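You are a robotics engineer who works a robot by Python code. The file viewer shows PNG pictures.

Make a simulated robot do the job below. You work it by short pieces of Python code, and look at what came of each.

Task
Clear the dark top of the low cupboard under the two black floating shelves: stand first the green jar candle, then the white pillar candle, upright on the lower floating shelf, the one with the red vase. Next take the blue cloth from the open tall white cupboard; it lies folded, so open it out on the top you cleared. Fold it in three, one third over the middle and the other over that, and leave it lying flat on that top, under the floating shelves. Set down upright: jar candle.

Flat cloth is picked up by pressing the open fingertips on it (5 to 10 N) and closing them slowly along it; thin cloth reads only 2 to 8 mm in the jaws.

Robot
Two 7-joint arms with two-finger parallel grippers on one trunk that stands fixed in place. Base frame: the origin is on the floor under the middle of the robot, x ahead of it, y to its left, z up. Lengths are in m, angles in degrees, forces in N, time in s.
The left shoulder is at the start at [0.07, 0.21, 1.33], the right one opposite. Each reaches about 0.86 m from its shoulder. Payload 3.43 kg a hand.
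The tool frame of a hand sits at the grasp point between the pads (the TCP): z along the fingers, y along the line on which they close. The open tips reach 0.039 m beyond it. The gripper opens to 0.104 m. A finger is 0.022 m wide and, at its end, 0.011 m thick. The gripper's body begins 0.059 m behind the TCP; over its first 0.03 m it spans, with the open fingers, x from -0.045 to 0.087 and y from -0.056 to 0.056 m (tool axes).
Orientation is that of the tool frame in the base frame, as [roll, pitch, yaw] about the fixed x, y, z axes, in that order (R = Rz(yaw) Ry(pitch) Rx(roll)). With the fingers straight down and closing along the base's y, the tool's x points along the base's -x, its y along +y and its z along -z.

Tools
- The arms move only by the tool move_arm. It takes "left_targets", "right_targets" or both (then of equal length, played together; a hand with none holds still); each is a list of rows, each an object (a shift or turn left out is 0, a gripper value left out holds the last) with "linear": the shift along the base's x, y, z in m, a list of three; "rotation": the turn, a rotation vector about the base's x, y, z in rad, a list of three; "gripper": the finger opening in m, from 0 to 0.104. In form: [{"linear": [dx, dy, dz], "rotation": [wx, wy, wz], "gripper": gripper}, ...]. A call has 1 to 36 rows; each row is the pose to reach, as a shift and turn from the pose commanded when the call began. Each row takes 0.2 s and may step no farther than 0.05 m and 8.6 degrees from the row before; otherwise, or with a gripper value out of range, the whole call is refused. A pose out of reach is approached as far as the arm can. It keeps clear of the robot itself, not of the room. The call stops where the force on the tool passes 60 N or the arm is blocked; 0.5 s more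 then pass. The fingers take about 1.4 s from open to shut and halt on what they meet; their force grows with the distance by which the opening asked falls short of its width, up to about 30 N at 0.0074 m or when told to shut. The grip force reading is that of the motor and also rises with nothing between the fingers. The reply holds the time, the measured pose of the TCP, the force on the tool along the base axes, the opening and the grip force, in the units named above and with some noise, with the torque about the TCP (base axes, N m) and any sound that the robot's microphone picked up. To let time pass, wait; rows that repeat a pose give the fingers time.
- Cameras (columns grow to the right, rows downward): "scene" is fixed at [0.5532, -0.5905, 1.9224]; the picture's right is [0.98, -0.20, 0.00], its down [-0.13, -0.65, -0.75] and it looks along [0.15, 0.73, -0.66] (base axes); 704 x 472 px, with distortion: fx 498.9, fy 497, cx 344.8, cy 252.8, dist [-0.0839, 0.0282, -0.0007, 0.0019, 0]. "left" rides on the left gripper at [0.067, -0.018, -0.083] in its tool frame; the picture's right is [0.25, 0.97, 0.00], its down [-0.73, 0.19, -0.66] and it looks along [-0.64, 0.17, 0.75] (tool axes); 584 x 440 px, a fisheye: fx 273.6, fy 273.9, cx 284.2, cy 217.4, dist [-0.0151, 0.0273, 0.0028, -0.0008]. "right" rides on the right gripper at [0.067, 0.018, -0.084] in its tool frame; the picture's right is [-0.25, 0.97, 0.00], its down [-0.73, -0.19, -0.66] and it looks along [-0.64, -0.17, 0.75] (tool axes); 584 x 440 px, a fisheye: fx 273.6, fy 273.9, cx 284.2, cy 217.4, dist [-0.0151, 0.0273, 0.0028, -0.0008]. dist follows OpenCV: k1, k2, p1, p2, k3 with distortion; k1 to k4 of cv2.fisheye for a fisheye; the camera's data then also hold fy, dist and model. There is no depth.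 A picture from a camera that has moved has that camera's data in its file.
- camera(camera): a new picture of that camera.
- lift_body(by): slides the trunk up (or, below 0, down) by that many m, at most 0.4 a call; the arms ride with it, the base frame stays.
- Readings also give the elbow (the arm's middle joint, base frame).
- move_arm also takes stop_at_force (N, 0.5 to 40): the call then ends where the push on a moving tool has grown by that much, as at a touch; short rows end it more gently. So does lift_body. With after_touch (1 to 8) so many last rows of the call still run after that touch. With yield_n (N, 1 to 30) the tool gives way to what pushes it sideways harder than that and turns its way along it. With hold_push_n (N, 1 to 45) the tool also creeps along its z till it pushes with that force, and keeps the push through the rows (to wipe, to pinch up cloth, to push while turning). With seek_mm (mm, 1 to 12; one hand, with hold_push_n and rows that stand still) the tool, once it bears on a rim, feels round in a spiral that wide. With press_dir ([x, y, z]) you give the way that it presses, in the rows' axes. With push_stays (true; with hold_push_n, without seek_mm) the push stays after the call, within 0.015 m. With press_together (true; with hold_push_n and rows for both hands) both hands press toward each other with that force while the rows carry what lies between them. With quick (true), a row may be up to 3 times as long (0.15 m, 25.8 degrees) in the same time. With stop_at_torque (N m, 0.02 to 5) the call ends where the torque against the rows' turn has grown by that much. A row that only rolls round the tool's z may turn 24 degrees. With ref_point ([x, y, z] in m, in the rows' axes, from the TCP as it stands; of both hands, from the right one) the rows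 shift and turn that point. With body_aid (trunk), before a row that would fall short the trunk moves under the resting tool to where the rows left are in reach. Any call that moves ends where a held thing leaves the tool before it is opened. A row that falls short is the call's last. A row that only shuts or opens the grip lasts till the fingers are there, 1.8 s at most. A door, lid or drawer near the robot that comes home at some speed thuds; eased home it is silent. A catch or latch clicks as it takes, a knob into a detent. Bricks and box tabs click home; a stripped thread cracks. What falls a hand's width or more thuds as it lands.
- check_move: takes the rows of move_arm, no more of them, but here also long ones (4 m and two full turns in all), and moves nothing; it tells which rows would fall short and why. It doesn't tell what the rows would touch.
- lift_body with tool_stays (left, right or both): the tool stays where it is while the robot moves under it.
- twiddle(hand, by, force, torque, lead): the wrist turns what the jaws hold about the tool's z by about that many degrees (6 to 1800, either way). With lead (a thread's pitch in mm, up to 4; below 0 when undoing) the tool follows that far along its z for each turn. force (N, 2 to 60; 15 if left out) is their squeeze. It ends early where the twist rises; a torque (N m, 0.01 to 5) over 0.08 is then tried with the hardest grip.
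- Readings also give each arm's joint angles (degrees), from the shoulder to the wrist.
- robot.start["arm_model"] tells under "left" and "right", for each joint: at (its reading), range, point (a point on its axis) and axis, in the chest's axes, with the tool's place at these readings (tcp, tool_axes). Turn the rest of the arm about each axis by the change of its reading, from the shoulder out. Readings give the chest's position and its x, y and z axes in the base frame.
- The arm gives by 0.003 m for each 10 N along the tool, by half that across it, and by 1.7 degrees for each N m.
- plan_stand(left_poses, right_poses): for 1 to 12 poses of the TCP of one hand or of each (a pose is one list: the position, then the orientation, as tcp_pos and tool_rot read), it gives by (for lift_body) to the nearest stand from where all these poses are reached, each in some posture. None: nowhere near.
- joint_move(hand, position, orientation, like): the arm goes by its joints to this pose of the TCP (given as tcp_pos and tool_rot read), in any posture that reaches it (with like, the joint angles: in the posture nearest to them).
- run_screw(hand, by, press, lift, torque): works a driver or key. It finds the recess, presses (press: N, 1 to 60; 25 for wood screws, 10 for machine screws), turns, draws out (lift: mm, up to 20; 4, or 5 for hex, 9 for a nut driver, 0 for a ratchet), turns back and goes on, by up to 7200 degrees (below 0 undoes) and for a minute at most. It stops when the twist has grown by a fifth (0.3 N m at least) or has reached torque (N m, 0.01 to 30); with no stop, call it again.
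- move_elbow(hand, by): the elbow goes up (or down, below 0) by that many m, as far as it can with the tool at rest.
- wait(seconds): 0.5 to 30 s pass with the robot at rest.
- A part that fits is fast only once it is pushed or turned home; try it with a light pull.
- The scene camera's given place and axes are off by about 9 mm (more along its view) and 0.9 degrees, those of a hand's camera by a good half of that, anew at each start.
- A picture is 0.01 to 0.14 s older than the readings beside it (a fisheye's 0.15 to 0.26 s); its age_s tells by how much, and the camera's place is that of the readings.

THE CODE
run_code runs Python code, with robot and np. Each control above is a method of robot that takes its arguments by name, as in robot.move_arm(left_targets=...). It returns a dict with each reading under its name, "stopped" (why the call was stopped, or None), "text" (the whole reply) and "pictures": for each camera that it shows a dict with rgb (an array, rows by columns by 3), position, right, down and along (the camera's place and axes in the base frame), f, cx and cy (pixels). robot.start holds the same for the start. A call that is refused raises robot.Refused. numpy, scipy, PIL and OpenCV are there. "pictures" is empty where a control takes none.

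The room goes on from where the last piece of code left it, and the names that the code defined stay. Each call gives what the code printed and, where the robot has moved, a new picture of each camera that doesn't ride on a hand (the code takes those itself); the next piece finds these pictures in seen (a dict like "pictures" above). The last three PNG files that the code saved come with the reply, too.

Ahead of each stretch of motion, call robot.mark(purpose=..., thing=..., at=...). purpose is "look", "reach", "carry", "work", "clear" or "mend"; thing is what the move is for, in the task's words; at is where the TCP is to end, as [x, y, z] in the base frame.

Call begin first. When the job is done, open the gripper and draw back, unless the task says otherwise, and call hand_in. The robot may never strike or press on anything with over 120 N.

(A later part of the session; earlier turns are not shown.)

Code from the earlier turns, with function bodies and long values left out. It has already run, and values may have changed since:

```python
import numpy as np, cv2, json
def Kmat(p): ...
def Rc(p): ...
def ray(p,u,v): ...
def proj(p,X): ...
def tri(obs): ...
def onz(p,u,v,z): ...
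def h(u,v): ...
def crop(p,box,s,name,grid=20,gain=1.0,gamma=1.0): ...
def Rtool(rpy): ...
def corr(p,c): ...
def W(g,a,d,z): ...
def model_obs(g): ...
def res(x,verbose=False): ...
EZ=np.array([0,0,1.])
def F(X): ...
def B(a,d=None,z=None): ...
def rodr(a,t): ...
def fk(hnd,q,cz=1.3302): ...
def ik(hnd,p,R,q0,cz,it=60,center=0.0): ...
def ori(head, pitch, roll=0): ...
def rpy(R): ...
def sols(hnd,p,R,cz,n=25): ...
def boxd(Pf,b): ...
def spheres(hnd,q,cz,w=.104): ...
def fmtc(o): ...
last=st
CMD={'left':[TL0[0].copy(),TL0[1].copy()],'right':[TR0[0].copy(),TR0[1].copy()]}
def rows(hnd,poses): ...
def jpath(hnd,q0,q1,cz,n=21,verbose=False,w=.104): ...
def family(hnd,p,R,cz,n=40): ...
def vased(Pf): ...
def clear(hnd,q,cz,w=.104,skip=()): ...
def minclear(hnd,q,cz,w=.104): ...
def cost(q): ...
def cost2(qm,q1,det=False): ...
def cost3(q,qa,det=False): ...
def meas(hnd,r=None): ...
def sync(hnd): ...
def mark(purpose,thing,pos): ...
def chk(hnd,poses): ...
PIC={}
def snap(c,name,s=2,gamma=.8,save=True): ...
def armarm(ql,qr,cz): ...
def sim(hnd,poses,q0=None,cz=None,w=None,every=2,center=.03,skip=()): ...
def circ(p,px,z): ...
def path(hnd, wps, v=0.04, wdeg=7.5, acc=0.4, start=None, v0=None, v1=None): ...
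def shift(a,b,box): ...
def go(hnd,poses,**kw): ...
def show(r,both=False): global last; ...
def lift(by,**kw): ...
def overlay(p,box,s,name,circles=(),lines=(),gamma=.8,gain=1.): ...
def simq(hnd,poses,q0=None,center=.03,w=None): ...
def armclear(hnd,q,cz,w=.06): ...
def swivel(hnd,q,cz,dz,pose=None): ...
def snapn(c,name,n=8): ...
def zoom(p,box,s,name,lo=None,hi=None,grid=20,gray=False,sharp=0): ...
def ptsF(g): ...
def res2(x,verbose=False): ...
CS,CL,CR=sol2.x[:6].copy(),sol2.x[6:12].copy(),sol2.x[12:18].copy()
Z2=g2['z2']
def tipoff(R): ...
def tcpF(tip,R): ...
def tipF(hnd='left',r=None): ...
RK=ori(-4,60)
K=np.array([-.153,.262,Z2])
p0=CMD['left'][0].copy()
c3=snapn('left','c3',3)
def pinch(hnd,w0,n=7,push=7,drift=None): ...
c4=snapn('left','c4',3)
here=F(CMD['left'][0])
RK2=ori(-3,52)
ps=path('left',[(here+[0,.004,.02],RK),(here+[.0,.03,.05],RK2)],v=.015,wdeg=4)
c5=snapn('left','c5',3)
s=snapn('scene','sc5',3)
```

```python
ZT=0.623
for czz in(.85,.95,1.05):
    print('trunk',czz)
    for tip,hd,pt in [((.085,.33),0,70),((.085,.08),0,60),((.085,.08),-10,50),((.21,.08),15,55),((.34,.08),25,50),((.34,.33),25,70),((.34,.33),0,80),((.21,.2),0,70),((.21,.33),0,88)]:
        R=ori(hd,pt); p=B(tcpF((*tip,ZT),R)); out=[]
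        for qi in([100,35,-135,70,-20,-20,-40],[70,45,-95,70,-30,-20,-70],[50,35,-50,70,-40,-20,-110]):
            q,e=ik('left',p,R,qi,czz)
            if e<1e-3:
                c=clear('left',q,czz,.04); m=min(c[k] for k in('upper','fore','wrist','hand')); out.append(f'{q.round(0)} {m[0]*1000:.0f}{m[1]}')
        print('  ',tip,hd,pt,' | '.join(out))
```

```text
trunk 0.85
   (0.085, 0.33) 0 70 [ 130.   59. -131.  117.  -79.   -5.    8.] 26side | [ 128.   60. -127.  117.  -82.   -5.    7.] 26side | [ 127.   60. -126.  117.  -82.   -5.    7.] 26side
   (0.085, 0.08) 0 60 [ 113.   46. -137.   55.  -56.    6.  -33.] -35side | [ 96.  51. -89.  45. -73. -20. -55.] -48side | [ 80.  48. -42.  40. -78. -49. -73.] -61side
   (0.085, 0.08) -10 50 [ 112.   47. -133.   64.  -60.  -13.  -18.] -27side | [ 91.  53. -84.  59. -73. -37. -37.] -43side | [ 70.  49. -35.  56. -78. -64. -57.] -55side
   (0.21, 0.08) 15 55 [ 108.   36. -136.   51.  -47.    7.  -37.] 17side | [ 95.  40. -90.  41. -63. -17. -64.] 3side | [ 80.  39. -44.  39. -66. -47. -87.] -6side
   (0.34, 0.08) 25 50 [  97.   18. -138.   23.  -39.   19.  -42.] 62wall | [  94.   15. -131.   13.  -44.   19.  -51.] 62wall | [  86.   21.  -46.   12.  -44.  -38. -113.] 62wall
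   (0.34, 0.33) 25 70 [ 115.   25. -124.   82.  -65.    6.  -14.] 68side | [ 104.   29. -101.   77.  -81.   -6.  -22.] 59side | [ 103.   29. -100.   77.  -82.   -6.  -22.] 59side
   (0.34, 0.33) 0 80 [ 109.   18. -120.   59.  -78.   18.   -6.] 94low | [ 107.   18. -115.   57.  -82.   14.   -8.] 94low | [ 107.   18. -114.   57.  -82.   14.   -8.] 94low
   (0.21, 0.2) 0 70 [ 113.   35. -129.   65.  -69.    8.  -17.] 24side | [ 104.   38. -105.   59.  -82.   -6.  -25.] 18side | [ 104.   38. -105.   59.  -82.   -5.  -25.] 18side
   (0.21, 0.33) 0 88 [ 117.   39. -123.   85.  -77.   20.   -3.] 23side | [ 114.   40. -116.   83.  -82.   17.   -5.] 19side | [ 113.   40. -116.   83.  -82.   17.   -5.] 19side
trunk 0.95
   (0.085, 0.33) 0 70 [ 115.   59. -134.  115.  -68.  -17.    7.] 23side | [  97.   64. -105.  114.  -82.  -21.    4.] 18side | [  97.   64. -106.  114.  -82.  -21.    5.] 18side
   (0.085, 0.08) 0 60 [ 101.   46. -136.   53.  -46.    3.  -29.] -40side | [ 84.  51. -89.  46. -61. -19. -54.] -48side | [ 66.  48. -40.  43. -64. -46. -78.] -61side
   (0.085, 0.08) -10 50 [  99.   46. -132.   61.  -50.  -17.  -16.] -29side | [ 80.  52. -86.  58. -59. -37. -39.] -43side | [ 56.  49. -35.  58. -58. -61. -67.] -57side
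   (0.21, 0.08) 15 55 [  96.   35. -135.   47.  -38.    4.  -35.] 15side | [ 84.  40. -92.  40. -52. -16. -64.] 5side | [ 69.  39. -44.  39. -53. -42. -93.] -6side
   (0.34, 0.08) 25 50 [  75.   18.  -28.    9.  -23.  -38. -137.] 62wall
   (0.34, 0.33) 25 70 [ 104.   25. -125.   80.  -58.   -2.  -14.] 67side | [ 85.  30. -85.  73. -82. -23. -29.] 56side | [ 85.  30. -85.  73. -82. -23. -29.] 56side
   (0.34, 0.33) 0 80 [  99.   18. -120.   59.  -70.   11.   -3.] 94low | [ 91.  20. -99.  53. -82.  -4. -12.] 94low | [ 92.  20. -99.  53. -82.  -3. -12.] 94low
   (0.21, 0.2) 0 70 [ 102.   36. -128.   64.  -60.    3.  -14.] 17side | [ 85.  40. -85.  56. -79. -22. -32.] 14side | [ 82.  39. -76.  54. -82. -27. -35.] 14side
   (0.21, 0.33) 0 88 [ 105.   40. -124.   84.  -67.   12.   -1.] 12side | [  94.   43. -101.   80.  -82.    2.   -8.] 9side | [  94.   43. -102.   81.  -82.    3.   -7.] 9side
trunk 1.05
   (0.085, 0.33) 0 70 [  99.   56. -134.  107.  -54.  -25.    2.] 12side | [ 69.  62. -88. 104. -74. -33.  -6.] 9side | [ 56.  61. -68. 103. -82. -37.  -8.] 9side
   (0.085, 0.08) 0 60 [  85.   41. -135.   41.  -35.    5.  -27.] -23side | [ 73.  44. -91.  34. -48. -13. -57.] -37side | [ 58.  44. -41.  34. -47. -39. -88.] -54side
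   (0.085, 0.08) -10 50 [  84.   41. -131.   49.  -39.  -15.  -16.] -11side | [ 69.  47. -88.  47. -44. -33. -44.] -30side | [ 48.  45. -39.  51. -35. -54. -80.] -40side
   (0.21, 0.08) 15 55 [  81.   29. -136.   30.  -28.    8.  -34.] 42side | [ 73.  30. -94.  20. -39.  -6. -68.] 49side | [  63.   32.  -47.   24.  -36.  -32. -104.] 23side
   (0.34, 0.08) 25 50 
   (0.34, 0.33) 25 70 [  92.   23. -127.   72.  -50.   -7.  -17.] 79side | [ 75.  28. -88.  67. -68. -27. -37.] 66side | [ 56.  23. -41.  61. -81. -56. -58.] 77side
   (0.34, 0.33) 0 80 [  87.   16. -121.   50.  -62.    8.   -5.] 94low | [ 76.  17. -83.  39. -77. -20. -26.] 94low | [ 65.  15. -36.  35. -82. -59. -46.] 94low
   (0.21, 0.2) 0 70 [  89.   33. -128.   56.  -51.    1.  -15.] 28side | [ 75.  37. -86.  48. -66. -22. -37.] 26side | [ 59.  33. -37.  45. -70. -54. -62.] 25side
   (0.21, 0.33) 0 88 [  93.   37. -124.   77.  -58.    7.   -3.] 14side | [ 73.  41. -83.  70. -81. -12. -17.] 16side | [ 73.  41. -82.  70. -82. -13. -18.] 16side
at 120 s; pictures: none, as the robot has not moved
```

```python
cz=last['chest position'][2]; CMD['left'][0]=meas('left')[0]
OV=(.255,.25,.875); ROV=ori(5,58)
WP=[((-.15,.37,.985),ori(0,50)),((-.11,.44,1.02),ori(8,52)),((.02,.46,1.0),ori(12,55)),((.18,.37,.92),ori(10,57)),(OV,ROV)]
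ps=path('left',WP,v=.032,acc=.3); print(len(ps)); q=sim('left',ps,every=2); chk('left',ps)
for czz in np.linspace(cz,1.0,8)[1:]:
    q,e=ik('left',B(OV),ROV,q,czz,center=.03); print(round(czz,2),q.round(0),round(e*1000),F(fk('left',q,czz)[2][3]).round(2),fmtc(clear('left',q,czz,.01)))
```

```text
24
0 [-0.155  0.308  0.94 ] [-29.  37.  42. 108. -51. -55. -93.] e0 el [-0.29  0.67  1.1 ] upper:140(lside) fore:86(c3) wrist:58(c3) hand:73(side) fing:48(c2) arms:282
2 [-0.153  0.345  0.969] [-34.  37.  47. 119. -60. -55. -83.] e0 el [-0.31  0.69  1.11] upper:122(lside) fore:100(c3) wrist:84(c3) hand:60(c3) fing:78(c2) arms:282
4 [-0.142  0.398  1.001] [-44.  40.  50. 133. -69. -53. -66.] e0 el [-0.34  0.7   1.15] upper:93(lside) fore:113(lside) wrist:119(c3) hand:61(c3) fing:110(side) arms:282
6 [-0.105  0.442  1.02 ] [-64.  55.  46. 142. -54. -55. -55.] e8 el [-0.37  0.66  1.25] upper:68(lside) fore:78(lside) wrist:146(c3) hand:84(c3) fing:103(side) arms:282
8 [-0.044  0.455  1.013] [-64.  82.  25. 142. -41. -65. -37.] e20 el [-0.31  0.52  1.31] upper:125(lside) fore:120(c3) wrist:135(side) hand:80(side) fing:82(side) arms:282
10 [0.017 0.46  1.001] [-64. 134.  -9. 142.   2. -67. -17.] e19 el [-0.06  0.41  1.43] upper:20(side) fore:35(side) wrist:128(side) hand:67(side) fing:80(side) arms:262
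12 [0.074 0.447 0.98 ] [-64. 145.   2. 137. -20. -55.  10.] e37 el [0.   0.42 1.45] upper:21(side) fore:33(side) wrist:116(side) hand:60(side) fing:94(side) arms:207
14 [0.123 0.419 0.954] [-64. 145.   8. 128. -23. -43.  10.] e58 el [0.01 0.42 1.45] upper:21(side) fore:34(side) wrist:101(side) hand:66(side) fing:103(side) arms:204
16 [0.167 0.382 0.928] [-64. 145.  10. 120. -21. -33.   6.] e84 el [0.01 0.42 1.45] upper:21(side) fore:34(side) wrist:87(side) hand:76(side) fing:113(side) arms:203
18 [0.206 0.34  0.905] [-64. 145.  17. 113. -29. -26.   8.] e117 el [0.01 0.42 1.45] upper:22(side) fore:35(side) wrist:88(side) hand:59(shelf) fing:132(side) arms:191
20 [0.237 0.29  0.887] [-64. 145.  18. 106. -28. -20.   6.] e147 el [0.01 0.42 1.45] upper:22(side) fore:36(side) wrist:84(side) hand:26(shelf) fing:105(shelf) arms:194
22 [0.252 0.257 0.877] [-64. 145.  18. 102. -28. -16.   6.] e166 el [0.01 0.42 1.45] upper:22(side) fore:35(side) wrist:69(shelf) hand:7(shelf) fing:86(shelf) arms:197
23 [0.255 0.25  0.875] [-64. 145.  18. 101. -28. -16.   5.] e170 el [0.01 0.42 1.45] upper:22(side) fore:35(side) wrist:65(shelf) hand:3(shelf) fing:82(shelf) arms:198
left hand would fall short: row 8, 9, 10, 11, 12, 13, 14, 15, 16, 17, 18, 19, 20, 21, 22, 23, 24 (row 8: joint 1, 4 at its end (1 is at the shoulder); short by 0.031 m and 1.0 degrees; another posture of the arm reaches the last pose; with body_aid the robot looks for a place from which the rows are in reach)
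1.3 [-64. 145.  21. 100. -30. -16.   5.] 132 [0.01 0.42 1.4 ] upper:22(side) fore:36(side) wrist:64(shelf) hand:7(shelf) fing:105(shelf)
1.25 [-64. 145.  20.  98. -28. -15.   4.] 94 [0.01 0.42 1.35] upper:22(side) fore:35(side) wrist:75(shelf) hand:43(shelf) fing:138(shelf)
1.2 [-64. 145.  27.  96. -36. -14.   4.] 62 [0.01 0.42 1.31] upper:22(side) fore:38(side) wrist:86(shelf) hand:69(shelf) fing:162(shelf)
1.15 [-64. 145.  35.  93. -47. -13.   3.] 36 [0.02 0.43 1.26] upper:23(side) fore:40(side) wrist:96(shelf) hand:86(shelf) fing:180(shelf)
1.1 [-64. 145.  44.  90. -58. -11.   1.] 17 [0.02 0.43 1.21] upper:25(side) fore:42(side) wrist:102(shelf) hand:96(shelf) fing:191(shelf)
1.05 [-64. 145.  54.  86. -70. -10.  -2.] 5 [0.02 0.43 1.17] upper:28(side) fore:44(side) wrist:104(shelf) hand:100(shelf) fing:195(shelf)
1.0 [-63. 145.  64.  81. -79.  -9.  -7.] 0 [0.02 0.43 1.13] upper:31(side) fore:47(side) wrist:104(shelf) hand:101(shelf) fing:195(shelf)
at 120 s; pictures: scene
```

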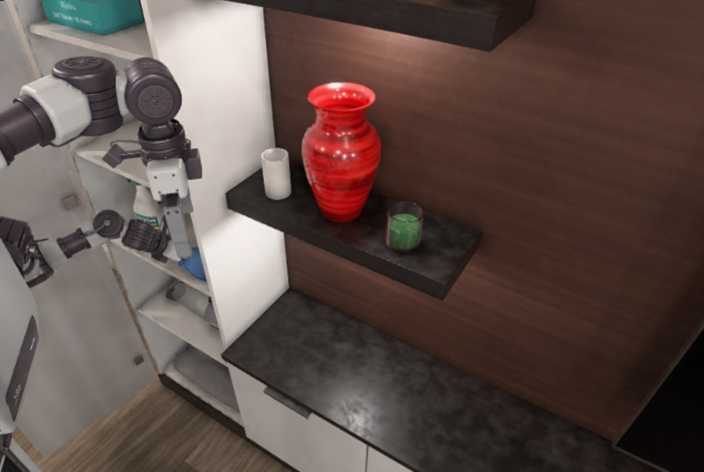

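```python
OV=(.25,.26,.87); ROV=ori(8,55)
WP=[((-.15,.375,.955),ori(3,47)),((-.10,.45,.94),ori(12,48)),((.03,.46,.915),ori(18,50)),((.18,.37,.89),ori(14,53)),(OV,ROV)]
ps=path('left',WP,v=.032,acc=.3); print(len(ps)); q=sim('left',ps,every=2); chk('left',ps)
for czz in np.linspace(cz,1.0,8)[1:]:
    q,e=ik('left',B(OV),ROV,q,czz,center=.03); print(round(czz,2),q.round(0),round(e*1000),F(fk('left',q,czz)[2][3]).round(2),fmtc(clear('left',q,czz,.01)))
```

```text
23
0 [-0.155  0.309  0.938] [-29.  37.  41. 108. -49. -55. -95.] e0 el [-0.29  0.68  1.1 ] upper:140(lside) fore:91(c3) wrist:62(c3) hand:73(side) fing:46(c2) arms:282
2 [-0.153  0.353  0.953] [-37.  32.  45. 119. -46. -53. -98.] e0 el [-0.3   0.73  1.1 ] upper:125(lside) fore:136(c3) wrist:103(c3) hand:79(c3) fing:62(c2) arms:282
4 [-0.137  0.411  0.951] [ -43.   22.   45.  127.  -40.  -51. -109.] e0 el [-0.3   0.79  1.1 ] upper:129(lside) fore:152(lside) wrist:154(side) hand:109(c3) fing:84(c2) arms:282
6 [-0.095  0.451  0.939] [ -42.   15.   41.  132.  -38.  -52. -119.] e0 el [-0.27  0.83  1.08] upper:154(lside) fore:179(lside) wrist:169(side) hand:123(side) fing:105(side) arms:282
8 [-0.035  0.458  0.927] [ -34.    9.   34.  132.  -33.  -60. -131.] e0 el [-0.22  0.83  1.05] upper:204(lside) fore:232(lside) wrist:156(side) hand:99(side) fing:92(side) arms:282
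10 [0.025 0.46  0.916] [ -28.    5.   21.  130.   -9.  -65. -155.] e0 el [-0.17  0.83  1.02] upper:249(lside) fore:243(side) wrist:153(side) hand:94(side) fing:96(side) arms:282
12 [0.083 0.446 0.906] [  -4.   51.  -49.  124.   48.  -74. -137.] e0 el [-0.23  0.57  1.11] upper:171(c3) fore:200(c3) wrist:146(side) hand:96(side) fing:111(side) arms:282
14 [0.134 0.412 0.899] [  -3.   38.  -30.  116.   23.  -77. -132.] e0 el [-0.19  0.6   1.06] upper:216(c3) fore:163(side) wrist:140(side) hand:108(side) fing:131(side) arms:282
16 [0.179 0.371 0.89 ] [   5.   30.  -23.  105.   10.  -76. -130.] e0 el [-0.13  0.6   1.04] upper:214(side) fore:137(side) wrist:146(side) hand:124(side) fing:157(side) arms:282
18 [0.217 0.324 0.881] [  15.   25.  -22.   91.    3.  -74. -126.] e0 el [-0.07  0.58  1.04] upper:176(side) fore:123(side) wrist:156(side) hand:124(shelf) fing:186(side) arms:282
20 [0.241 0.28  0.873] [  23.   23.  -23.   77.   -2.  -70. -122.] e0 el [-0.03  0.56  1.06] upper:144(side) fore:114(side) wrist:123(shelf) hand:109(shelf) fing:208(shelf) arms:282
22 [0.25 0.26 0.87] [  28.   23.  -24.   70.   -6.  -67. -118.] e0 el [-0.01  0.54  1.07] upper:129(side) fore:107(side) wrist:105(shelf) hand:107(shelf) fing:205(shelf) arms:282
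every row is in reach
1.3 [  28.   24.  -19.   78.  -12.  -75. -117.] 0 [-0.02  0.54  1.02] upper:126(side) fore:100(side) wrist:105(shelf) hand:107(shelf) fing:204(shelf)
1.25 [  29.   22.  -12.   85.  -19.  -83. -118.] 0 [-0.01  0.54  0.97] upper:126(side) fore:99(side) wrist:105(shelf) hand:107(shelf) fing:204(shelf)
1.2 [  31.   19.   -5.   90.  -24.  -91. -120.] 0 [0.01 0.54 0.93] upper:128(side) fore:103(side) wrist:105(shelf) hand:107(shelf) fing:204(shelf)
1.15 [  35.   16.    1.   93.  -28.  -99. -123.] 0 [0.04 0.53 0.89] upper:128(side) fore:110(side) wrist:106(shelf) hand:107(shelf) fing:204(shelf)
1.1 [  39.   13.    5.   96.  -29. -106. -127.] 0 [0.06 0.53 0.85] upper:127(side) fore:118(side) wrist:107(shelf) hand:107(shelf) fing:204(shelf)
1.05 [  45.   11.    8.   97.  -30. -113. -131.] 0 [0.09 0.52 0.82] upper:125(side) fore:125(side) wrist:107(shelf) hand:107(shelf) fing:204(shelf)
1.0 [  49.   19.   -7.   97.   -0. -113. -148.] 17 [0.07 0.49 0.8 ] upper:86(side) fore:109(side) wrist:115(shelf) hand:113(shelf) fing:207(low)
at 120 s; pictures: scene
```

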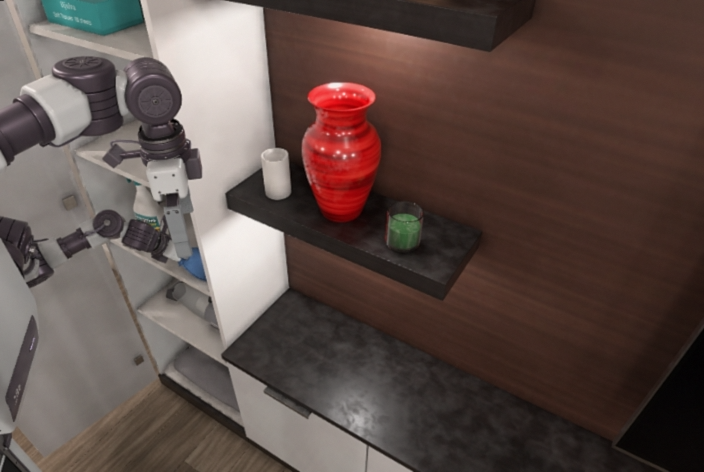

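```python
best=None
for z,pt,hd in((.93,54,15),(.94,52,12),(.925,56,10),(.945,50,18)):
    WP=[((-.15,.375,.955),ori(3,48)),((-.10,.445,.95),ori(10,pt-3)),((.03,.452,z),ori(hd,pt)),((.18,.37,.895),ori(12,55)),(OV,ROV)]
    ps=path('left',WP,v=.032,acc=.3); q=simq('left',ps)
WP=[((-.15,.375,.955),ori(3,48)),((-.10,.445,.95),ori(10,51)),((.03,.452,.93),ori(15,54)),((.18,.37,.895),ori(12,55)),(OV,ROV)]
ps=path('left',WP,v=.032,acc=.3)
txt=robot.check_move(left_targets=rows('left',ps))['text']; print(txt)
if 'every row' in txt:
    mark('carry','blue cloth',OV); go('left',ps)
    c6=snapn('left','c6',3); zoom(c6,(100,0,500,330),3,'a.png',lo=0,hi=150)
    s=snapn('scene','sc6',6); zoom(s,(240,260,360,390),8,'b.png',grid=10,sharp=1,lo=10,hi=160)
    r=snapn('right','r6',6); zoom(r,(300,0,500,160),6,'c.png',grid=10,sharp=1,lo=10,hi=160)
```

```text
end [ 37.  31. -42.  67. -29. -62. -84.] err 0 maxstep 8 arms 282 upper:84(side) fore:72(side) wrist:62(c3) hand:73(side) fing:46(c2)
end [ 37.  32. -43.  67. -30. -62. -82.] err 1 maxstep 34 arms 282 upper:82(side) fore:71(side) wrist:62(c3) hand:73(side) fing:46(c2)
end [ 62.  35. -92.  64. -43. -42. -36.] err 1 maxstep 67 arms 260 upper:24(side) fore:39(side) wrist:62(c3) hand:73(side) fing:46(c2)
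end [  30.   27.  -30.   69.  -16.  -66. -105.] err 1 maxstep 44 arms 282 upper:112(side) fore:91(c3) wrist:62(c3) hand:73(side) fing:46(c2)
every row is in reach
t 126.0 stop: None chest z 1.3492
left F [0.2529 0.2589 0.8698] rpy [-179.8, -34.6, 36.3] f [0.6, 0.7, -0.6] m [-0.06, -0.01, 0.01] w 0.004 g 29.4 q [59.5, 36.0, -84.8, 65.4, -44.4, -45.5, -40.9] el [0.01 0.44 1.19]
cmd-meas [-2.8776  1.1238  0.2   ] [ 0.1 -0.4  0.4]
at 127 s; pictures: scene, a.png, b.png, c.png
```

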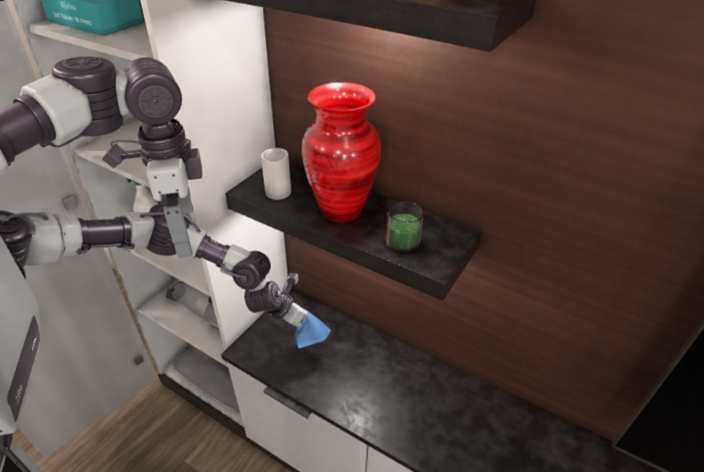

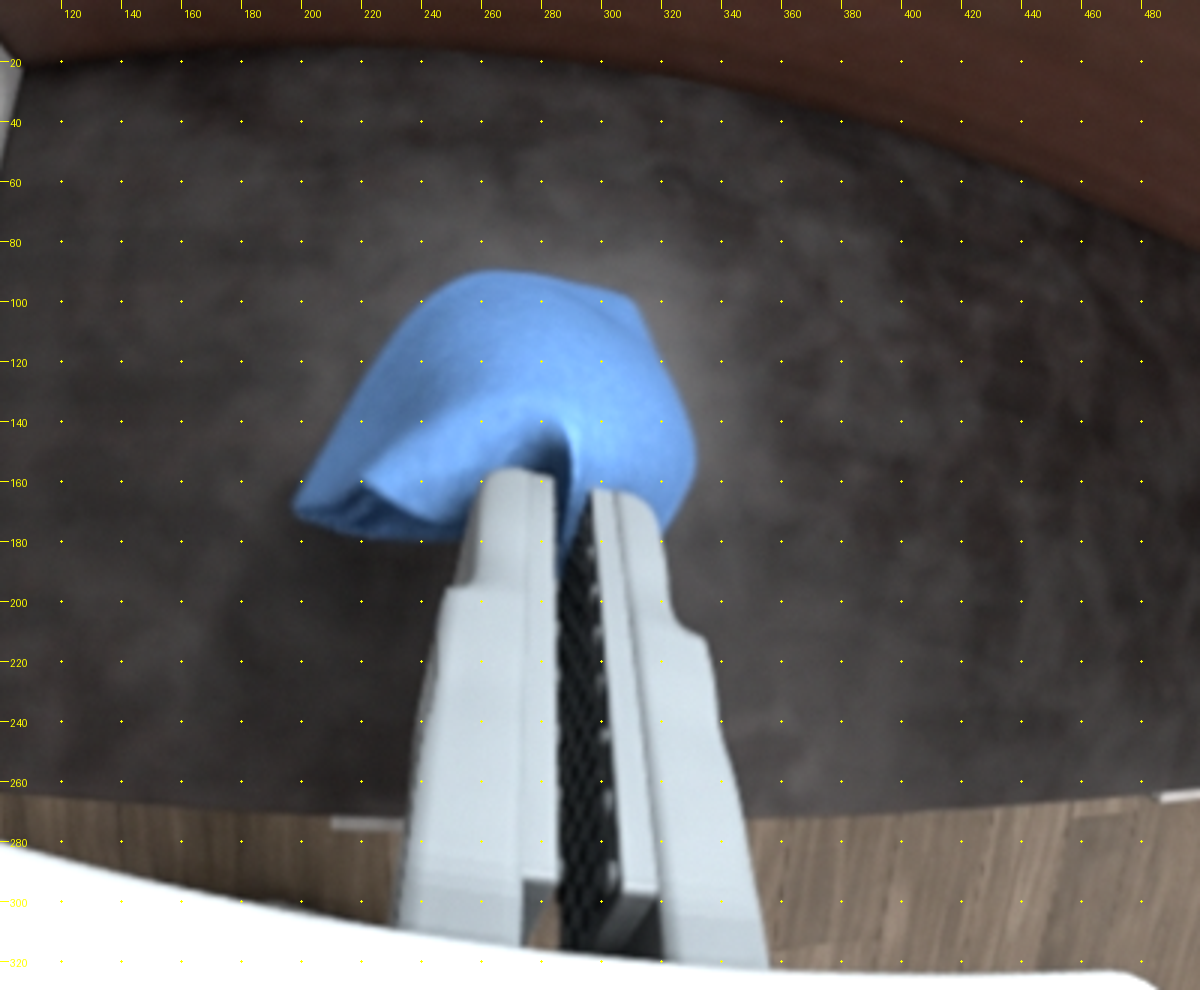

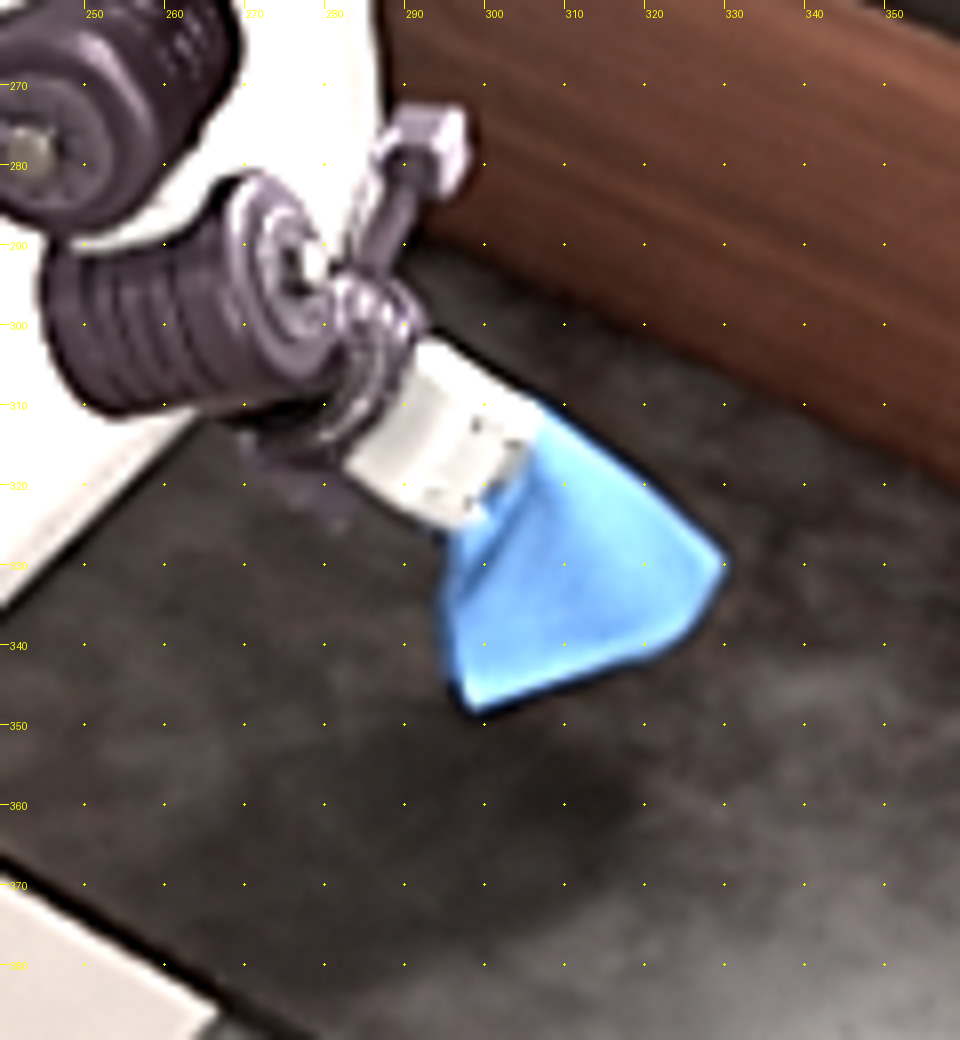

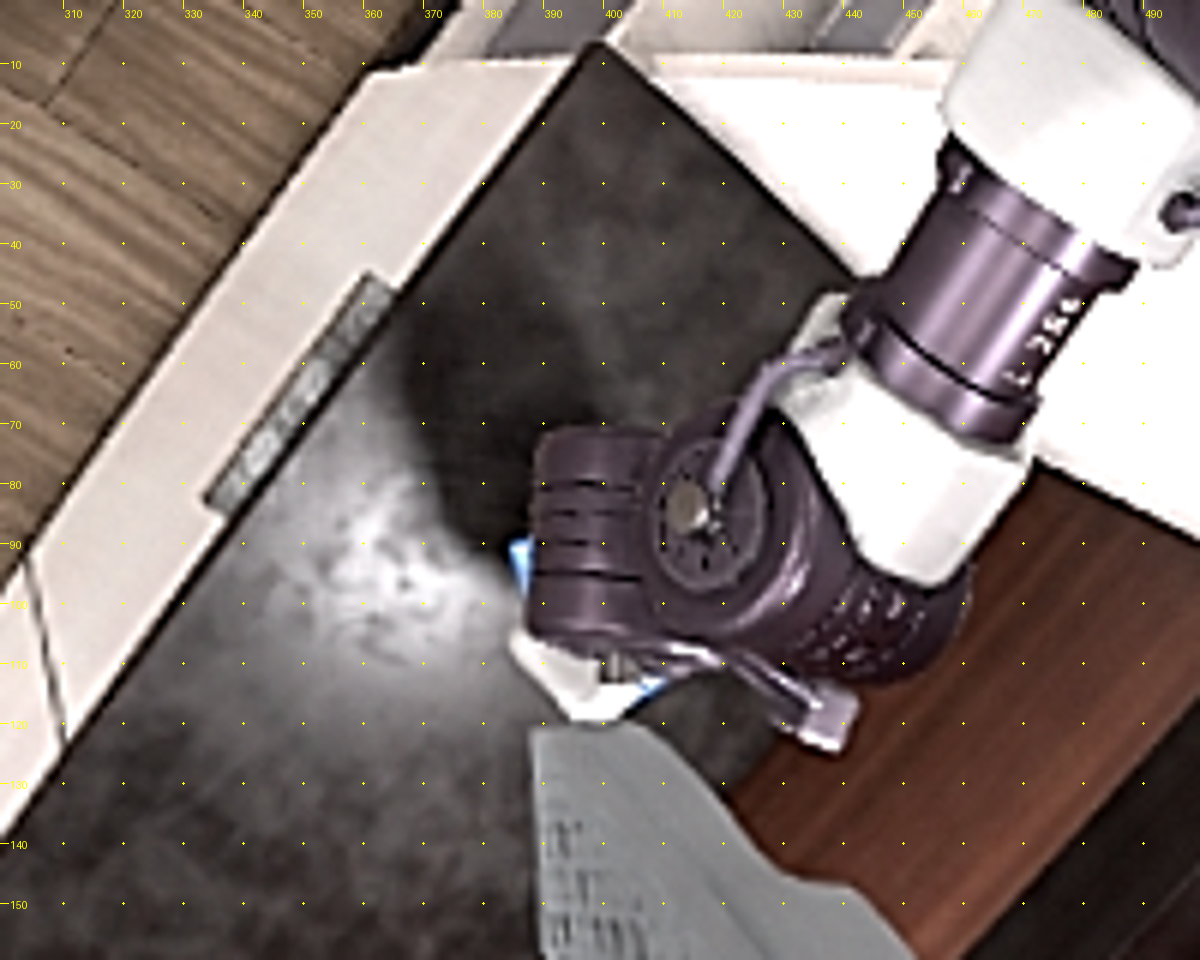

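```python
c6=snapn('left','c6',12)
zoom(c6,(185,130,275,195),14,'a.png',lo=30,hi=230,grid=10,sharp=1.0)
zoom(c6,(185,130,275,195),14,'b.png',lo=60,hi=200,grid=10,sharp=1.5,gray=True)
cc=corr(c6,CL); sc=corr(PIC['sc6'],CS)
X,e=tri([(cc,309,98),(sc,330.5,330)]); print('centre',F(X),e,'tip',tipF())
for z in(.72,.75,.78): print(z,F(onz(sc,298.5,348.5,z)),F(onz(cc,197,170,z)))
cz=last['chest position'][2]; q=np.array(last['left_joint angles'])
for czz in np.linspace(cz,1.0,8)[1:]:
    q,e=ik('left',B(OV),ROV,q,czz,center=.03); print(round(czz,2),q.round(0),round(e*1000),F(fk('left',q,czz)[2][3]).round(2),fmtc(clear('left',q,czz,.01)))
```

```text
centre [0.2913 0.1584 0.7252] [array([ 1.2, -1.8]), array([-0.6,  0.4])] tip [0.2547 0.2459 0.8315]
0.72 [0.2493 0.2655 0.72  ] [0.1886 0.2381 0.72  ]
0.75 [0.2647 0.2833 0.75  ] [0.194  0.2394 0.75  ]
0.78 [0.2802 0.3011 0.78  ] [0.1994 0.2407 0.78  ]
1.3 [ 62.  39. -80.  72. -54. -48. -36.] 0 [-0.    0.43  1.16] upper:29(side) fore:38(side) wrist:116(shelf) hand:107(shelf) fing:204(shelf)
1.25 [ 65.  40. -75.  77. -66. -50. -30.] 0 [-0.01  0.42  1.13] upper:22(side) fore:31(side) wrist:118(shelf) hand:107(shelf) fing:204(shelf)
1.2 [ 70.  41. -73.  80. -77. -49. -24.] 0 [-0.    0.42  1.11] upper:17(side) fore:26(side) wrist:121(shelf) hand:107(shelf) fing:204(shelf)
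1.15 [ 82.  42. -84.  84. -82. -40. -15.] 0 [0.   0.41 1.11] upper:11(side) fore:20(side) wrist:125(shelf) hand:107(shelf) fing:204(shelf)
1.1 [ 95.  41. -97.  87. -81. -31.  -8.] 0 [0.   0.41 1.12] upper:11(side) fore:19(side) wrist:125(shelf) hand:107(shelf) fing:204(shelf)
1.05 [ 105.   40. -105.   89.  -82.  -23.   -6.] 0 [0.01 0.41 1.12] upper:14(side) fore:25(side) wrist:125(shelf) hand:107(shelf) fing:204(shelf)
1.0 [ 114.   39. -111.   88.  -82.  -16.   -6.] 0 [0.01 0.42 1.11] upper:22(side) fore:37(side) wrist:125(shelf) hand:107(shelf) fing:204(shelf)
at 127 s; pictures: a.png, b.png
```

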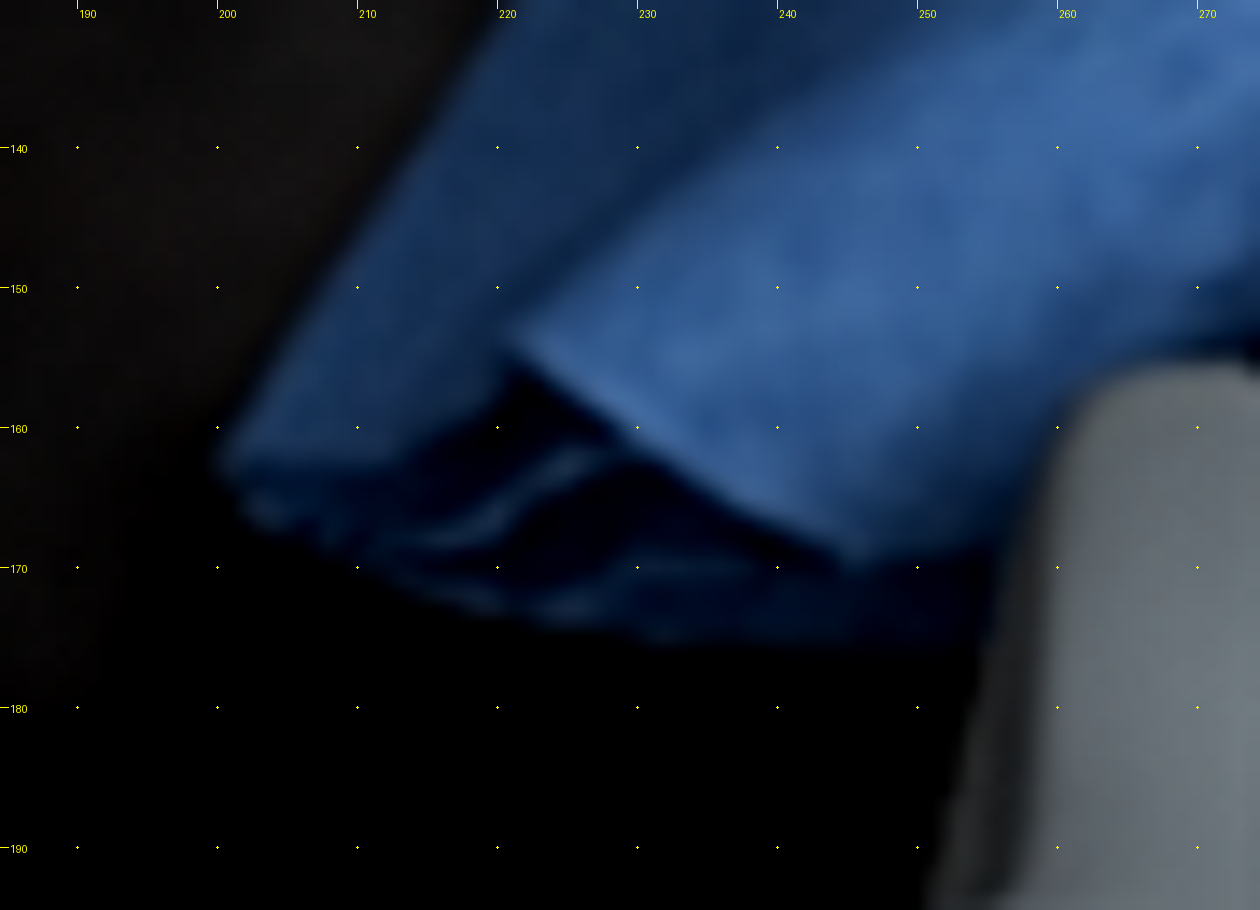

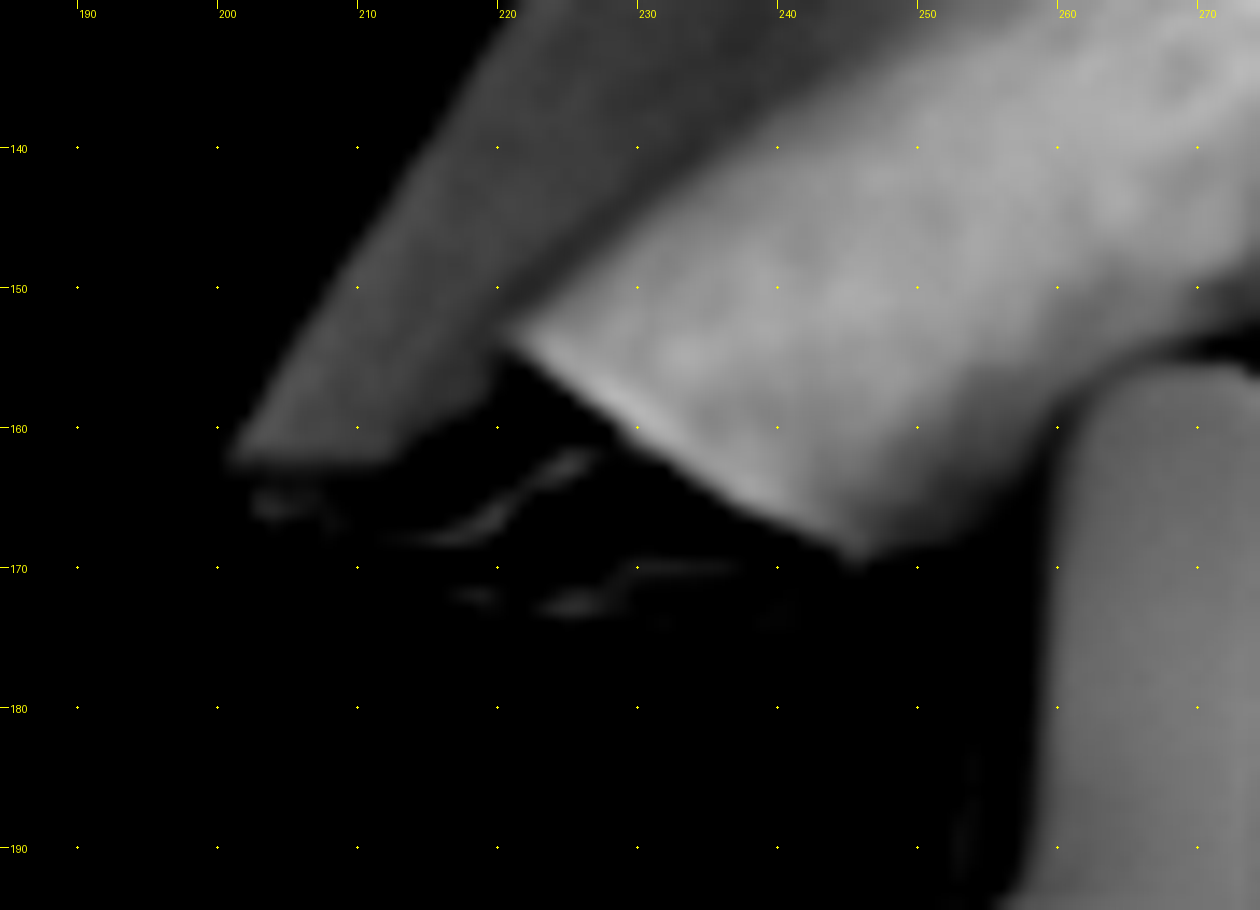

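```python
mark('carry','blue cloth',tcpF((.18,.32,ZT+.005),ori(3,58)))
lift(-.33,tool_stays='left')
def TP(tip,hd,pt,gr=None,roll=0): R=ori(hd,pt,roll); return (tcpF(np.array(tip,float),R),R,gr)
ps=path('left',[TP((.275,.215,.75),8,48),TP((.235,.265,.685),6,52)],v=.022,wdeg=4); sim('left',ps,every=2); chk('left',ps)
```

```text
t 132.6 stop: None chest z 1.0203
left F [0.2534 0.2602 0.871 ] rpy [-179.6, -34.8, 36.7] f [0.0, 0.3, 0.3] m [-0.06, 0.01, 0.0] w 0.004 g 30.3 q [109.6, 39.2, -105.5, 88.2, -84.3, -19.7, -6.0] el [0.01 0.42 1.11]
right F [0.3144 0.5944 1.1336] rpy [-179.9, 0.0, -179.9] f [-0.8, -0.2, -0.2] m [-0.03, -0.01, 0.02] w 0.1039 g 0.1 q [161.1, -13.5, -137.2, 72.8, -31.0, 83.3, -166.5] el [0.27 0.89 1.34]
0 [0.256 0.256 0.865] [ 109.   39. -107.   87.  -82.  -20.   -7.] e0 el [0.01 0.42 1.11] upper:18(side) fore:31(side) wrist:126(shelf) hand:112(shelf) fing:208(low) arms:82
2 [0.267 0.241 0.833] [ 105.   37. -109.   83.  -76.  -25.   -9.] e0 el [0.02 0.42 1.09] upper:19(side) fore:31(side) wrist:141(shelf) hand:141(shelf) fing:178(low) arms:99
4 [0.272 0.233 0.794] [ 100.   37. -109.   83.  -71.  -32.   -9.] e0 el [0.03 0.41 1.06] upper:18(side) fore:30(side) wrist:177(shelf) hand:181(shelf) fing:139(low) arms:119
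6 [0.264 0.243 0.757] [  95.   38. -108.   84.  -70.  -34.   -8.] e0 el [0.03 0.41 1.04] upper:16(side) fore:26(side) wrist:181(side) hand:162(low) fing:102(low) arms:136
8 [0.244 0.267 0.732] [  92.   40. -107.   90.  -73.  -37.   -2.] e0 el [0.01 0.41 1.02] upper:12(side) fore:20(side) wrist:159(low) hand:139(low) fing:76(low) arms:140
10 [0.233 0.28  0.723] [  91.   41. -107.   93.  -75.  -38.    1.] e0 el [0.01 0.41 1.02] upper:11(side) fore:19(side) wrist:150(low) hand:131(low) fing:67(low) arms:141
every row is in reach
at 133 s; pictures: scene
```

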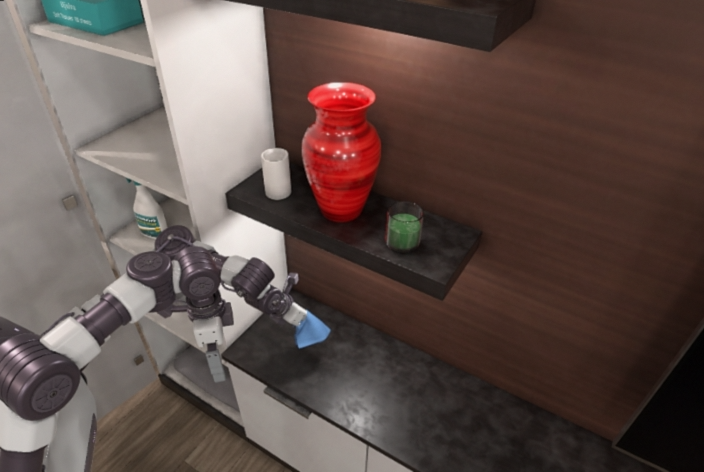

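```python
def look(n,boxL=(100,0,500,330),boxS=(230,270,380,420),right=False,sL=3,sS=7):
    c=snapn('left','c'+n,4); zoom(c,boxL,sL,'a.png',lo=0,hi=220,sharp=.6)
    s=snapn('scene','sc'+n,5); zoom(s,boxS,sS,'b.png',grid=10,sharp=1,lo=10,hi=220)
    if right: r=snapn('right','r'+n,4); zoom(r,(0,0,584,440),2,'c.png',grid=40,lo=0,hi=220)
    return corr(c,CL),corr(s,CS)
go('left',ps); print('tip',tipF()); cc,sc=look('7')
```

```text
t 135.5 stop: None chest z 1.0164
left F [0.2333 0.2782 0.7204] rpy [-179.7, -37.8, 38.4] f [0.6, -1.0, -1.0] m [-0.01, -0.01, 0.01] w 0.004 g 29.7 q [98.1, 38.9, -118.6, 95.2, -69.5, -33.7, 5.1] el [0.02 0.41 1.05]
cmd-meas [0.1195 2.0913 2.1047] [-0.1 -0.3  0.2]
tip [0.2348 0.263  0.6828]
at 136 s; pictures: scene, a.png, b.png
```

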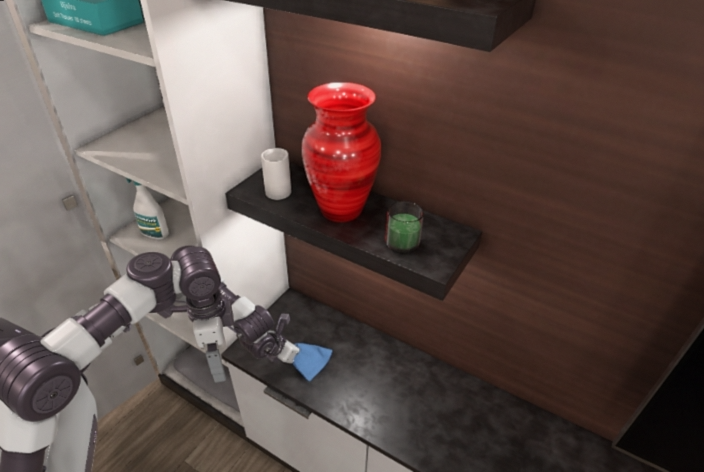

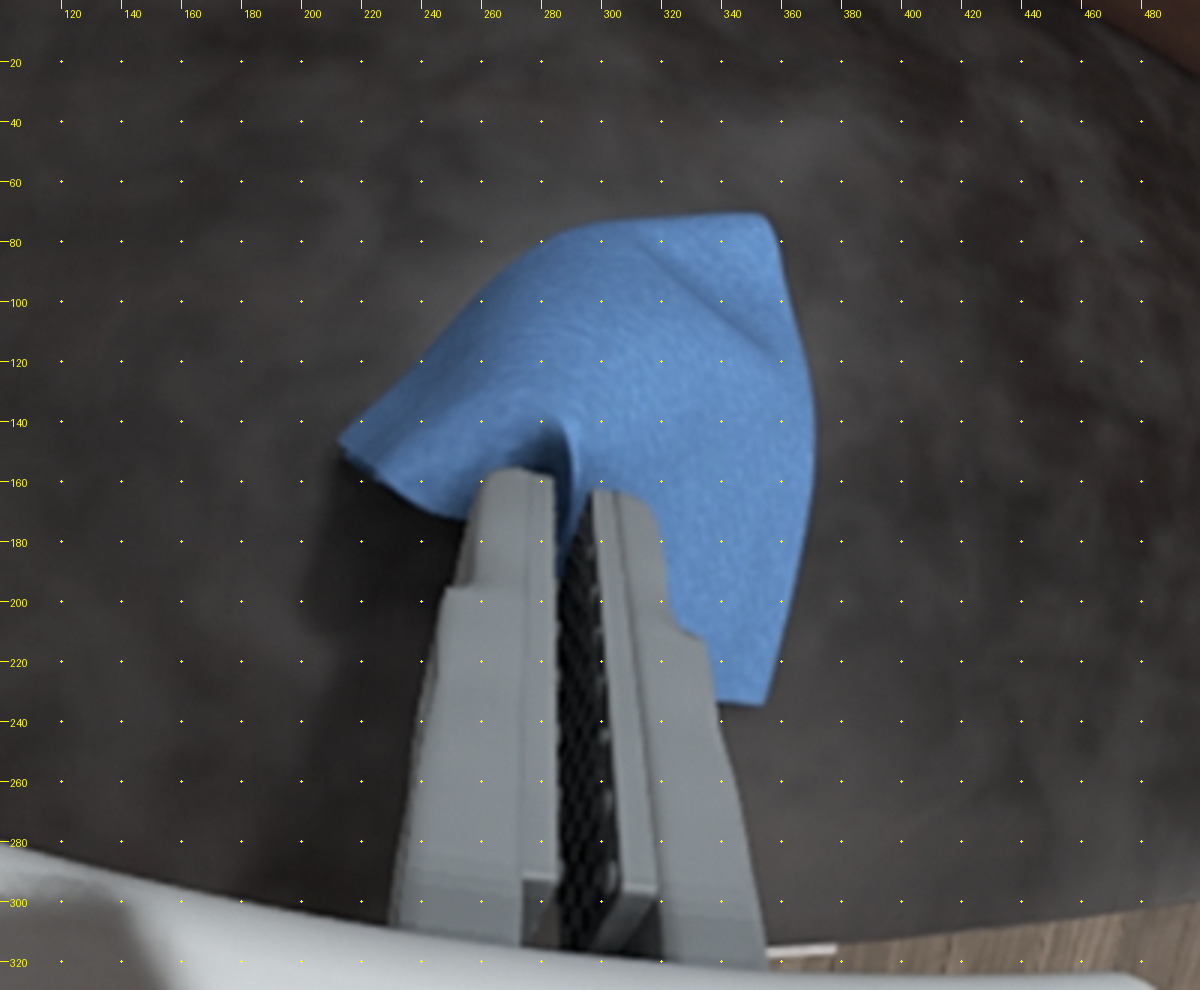

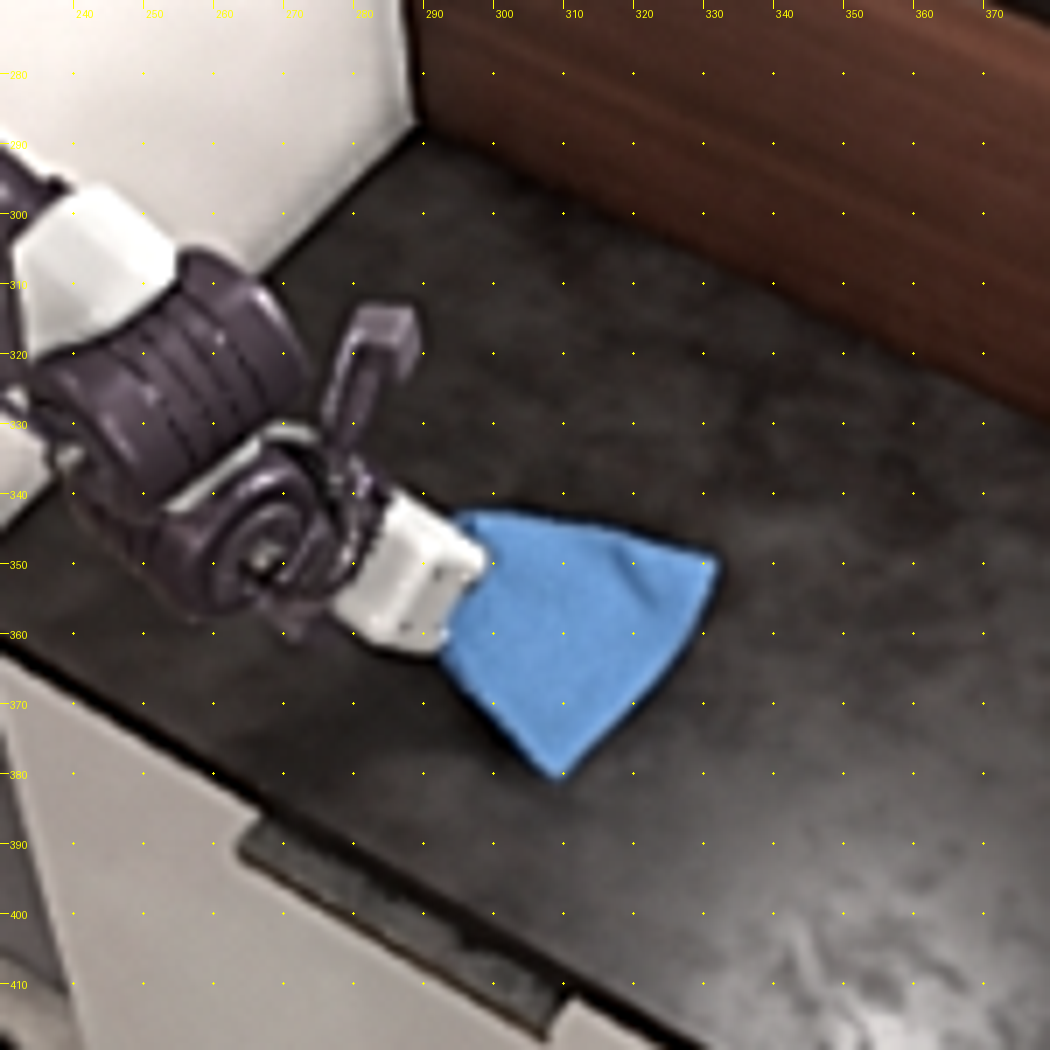

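```python
def onT(p,pts,dz=.004): return np.array([F(onz(p,u,v,ZT+dz))[:2] for u,v in pts]).round(3)
print(onT(cc,[(354,71),(354,234),(212,146)],.008),onT(sc,[(332.3,350),(309,381)],.008))
CMD['left'][0]=meas('left')[0]
ps=path('left',[TP((.205,.295,.648),3,56),TP((.19,.312,ZT+.008),1,58)],v=.018,wdeg=4); simq('left',ps)
go('left',ps); print('tip',tipF()); cc,sc=look('8')
```

```text
[[0.295 0.16 ]
 [0.304 0.296]
 [0.19  0.24 ]] [[0.298 0.158]
 [0.305 0.295]]
end [  90.   43. -113.  101.  -74.  -36.   14.] err 0 maxstep 2 arms 143 upper:9(side) fore:17(side) wrist:106(low) hand:84(low) fing:12(low)
t 137.6 stop: None chest z 1.0164
left F [0.1899 0.3255 0.6699] rpy [-179.9, -31.8, 44.0] f [0.4, 0.6, 0.6] m [-0.05, -0.04, -0.01] w 0.004 g 29.7 q [93.0, 41.8, -118.3, 102.7, -72.4, -34.4, 16.4] el [0.   0.41 1.02]
cmd-meas [-0.0562 -2.1936  0.003 ] [ 0.1 -0.2 -0.2]
tip [0.19   0.3143 0.631 ]
at 138 s; pictures: scene, a.png, b.png
```

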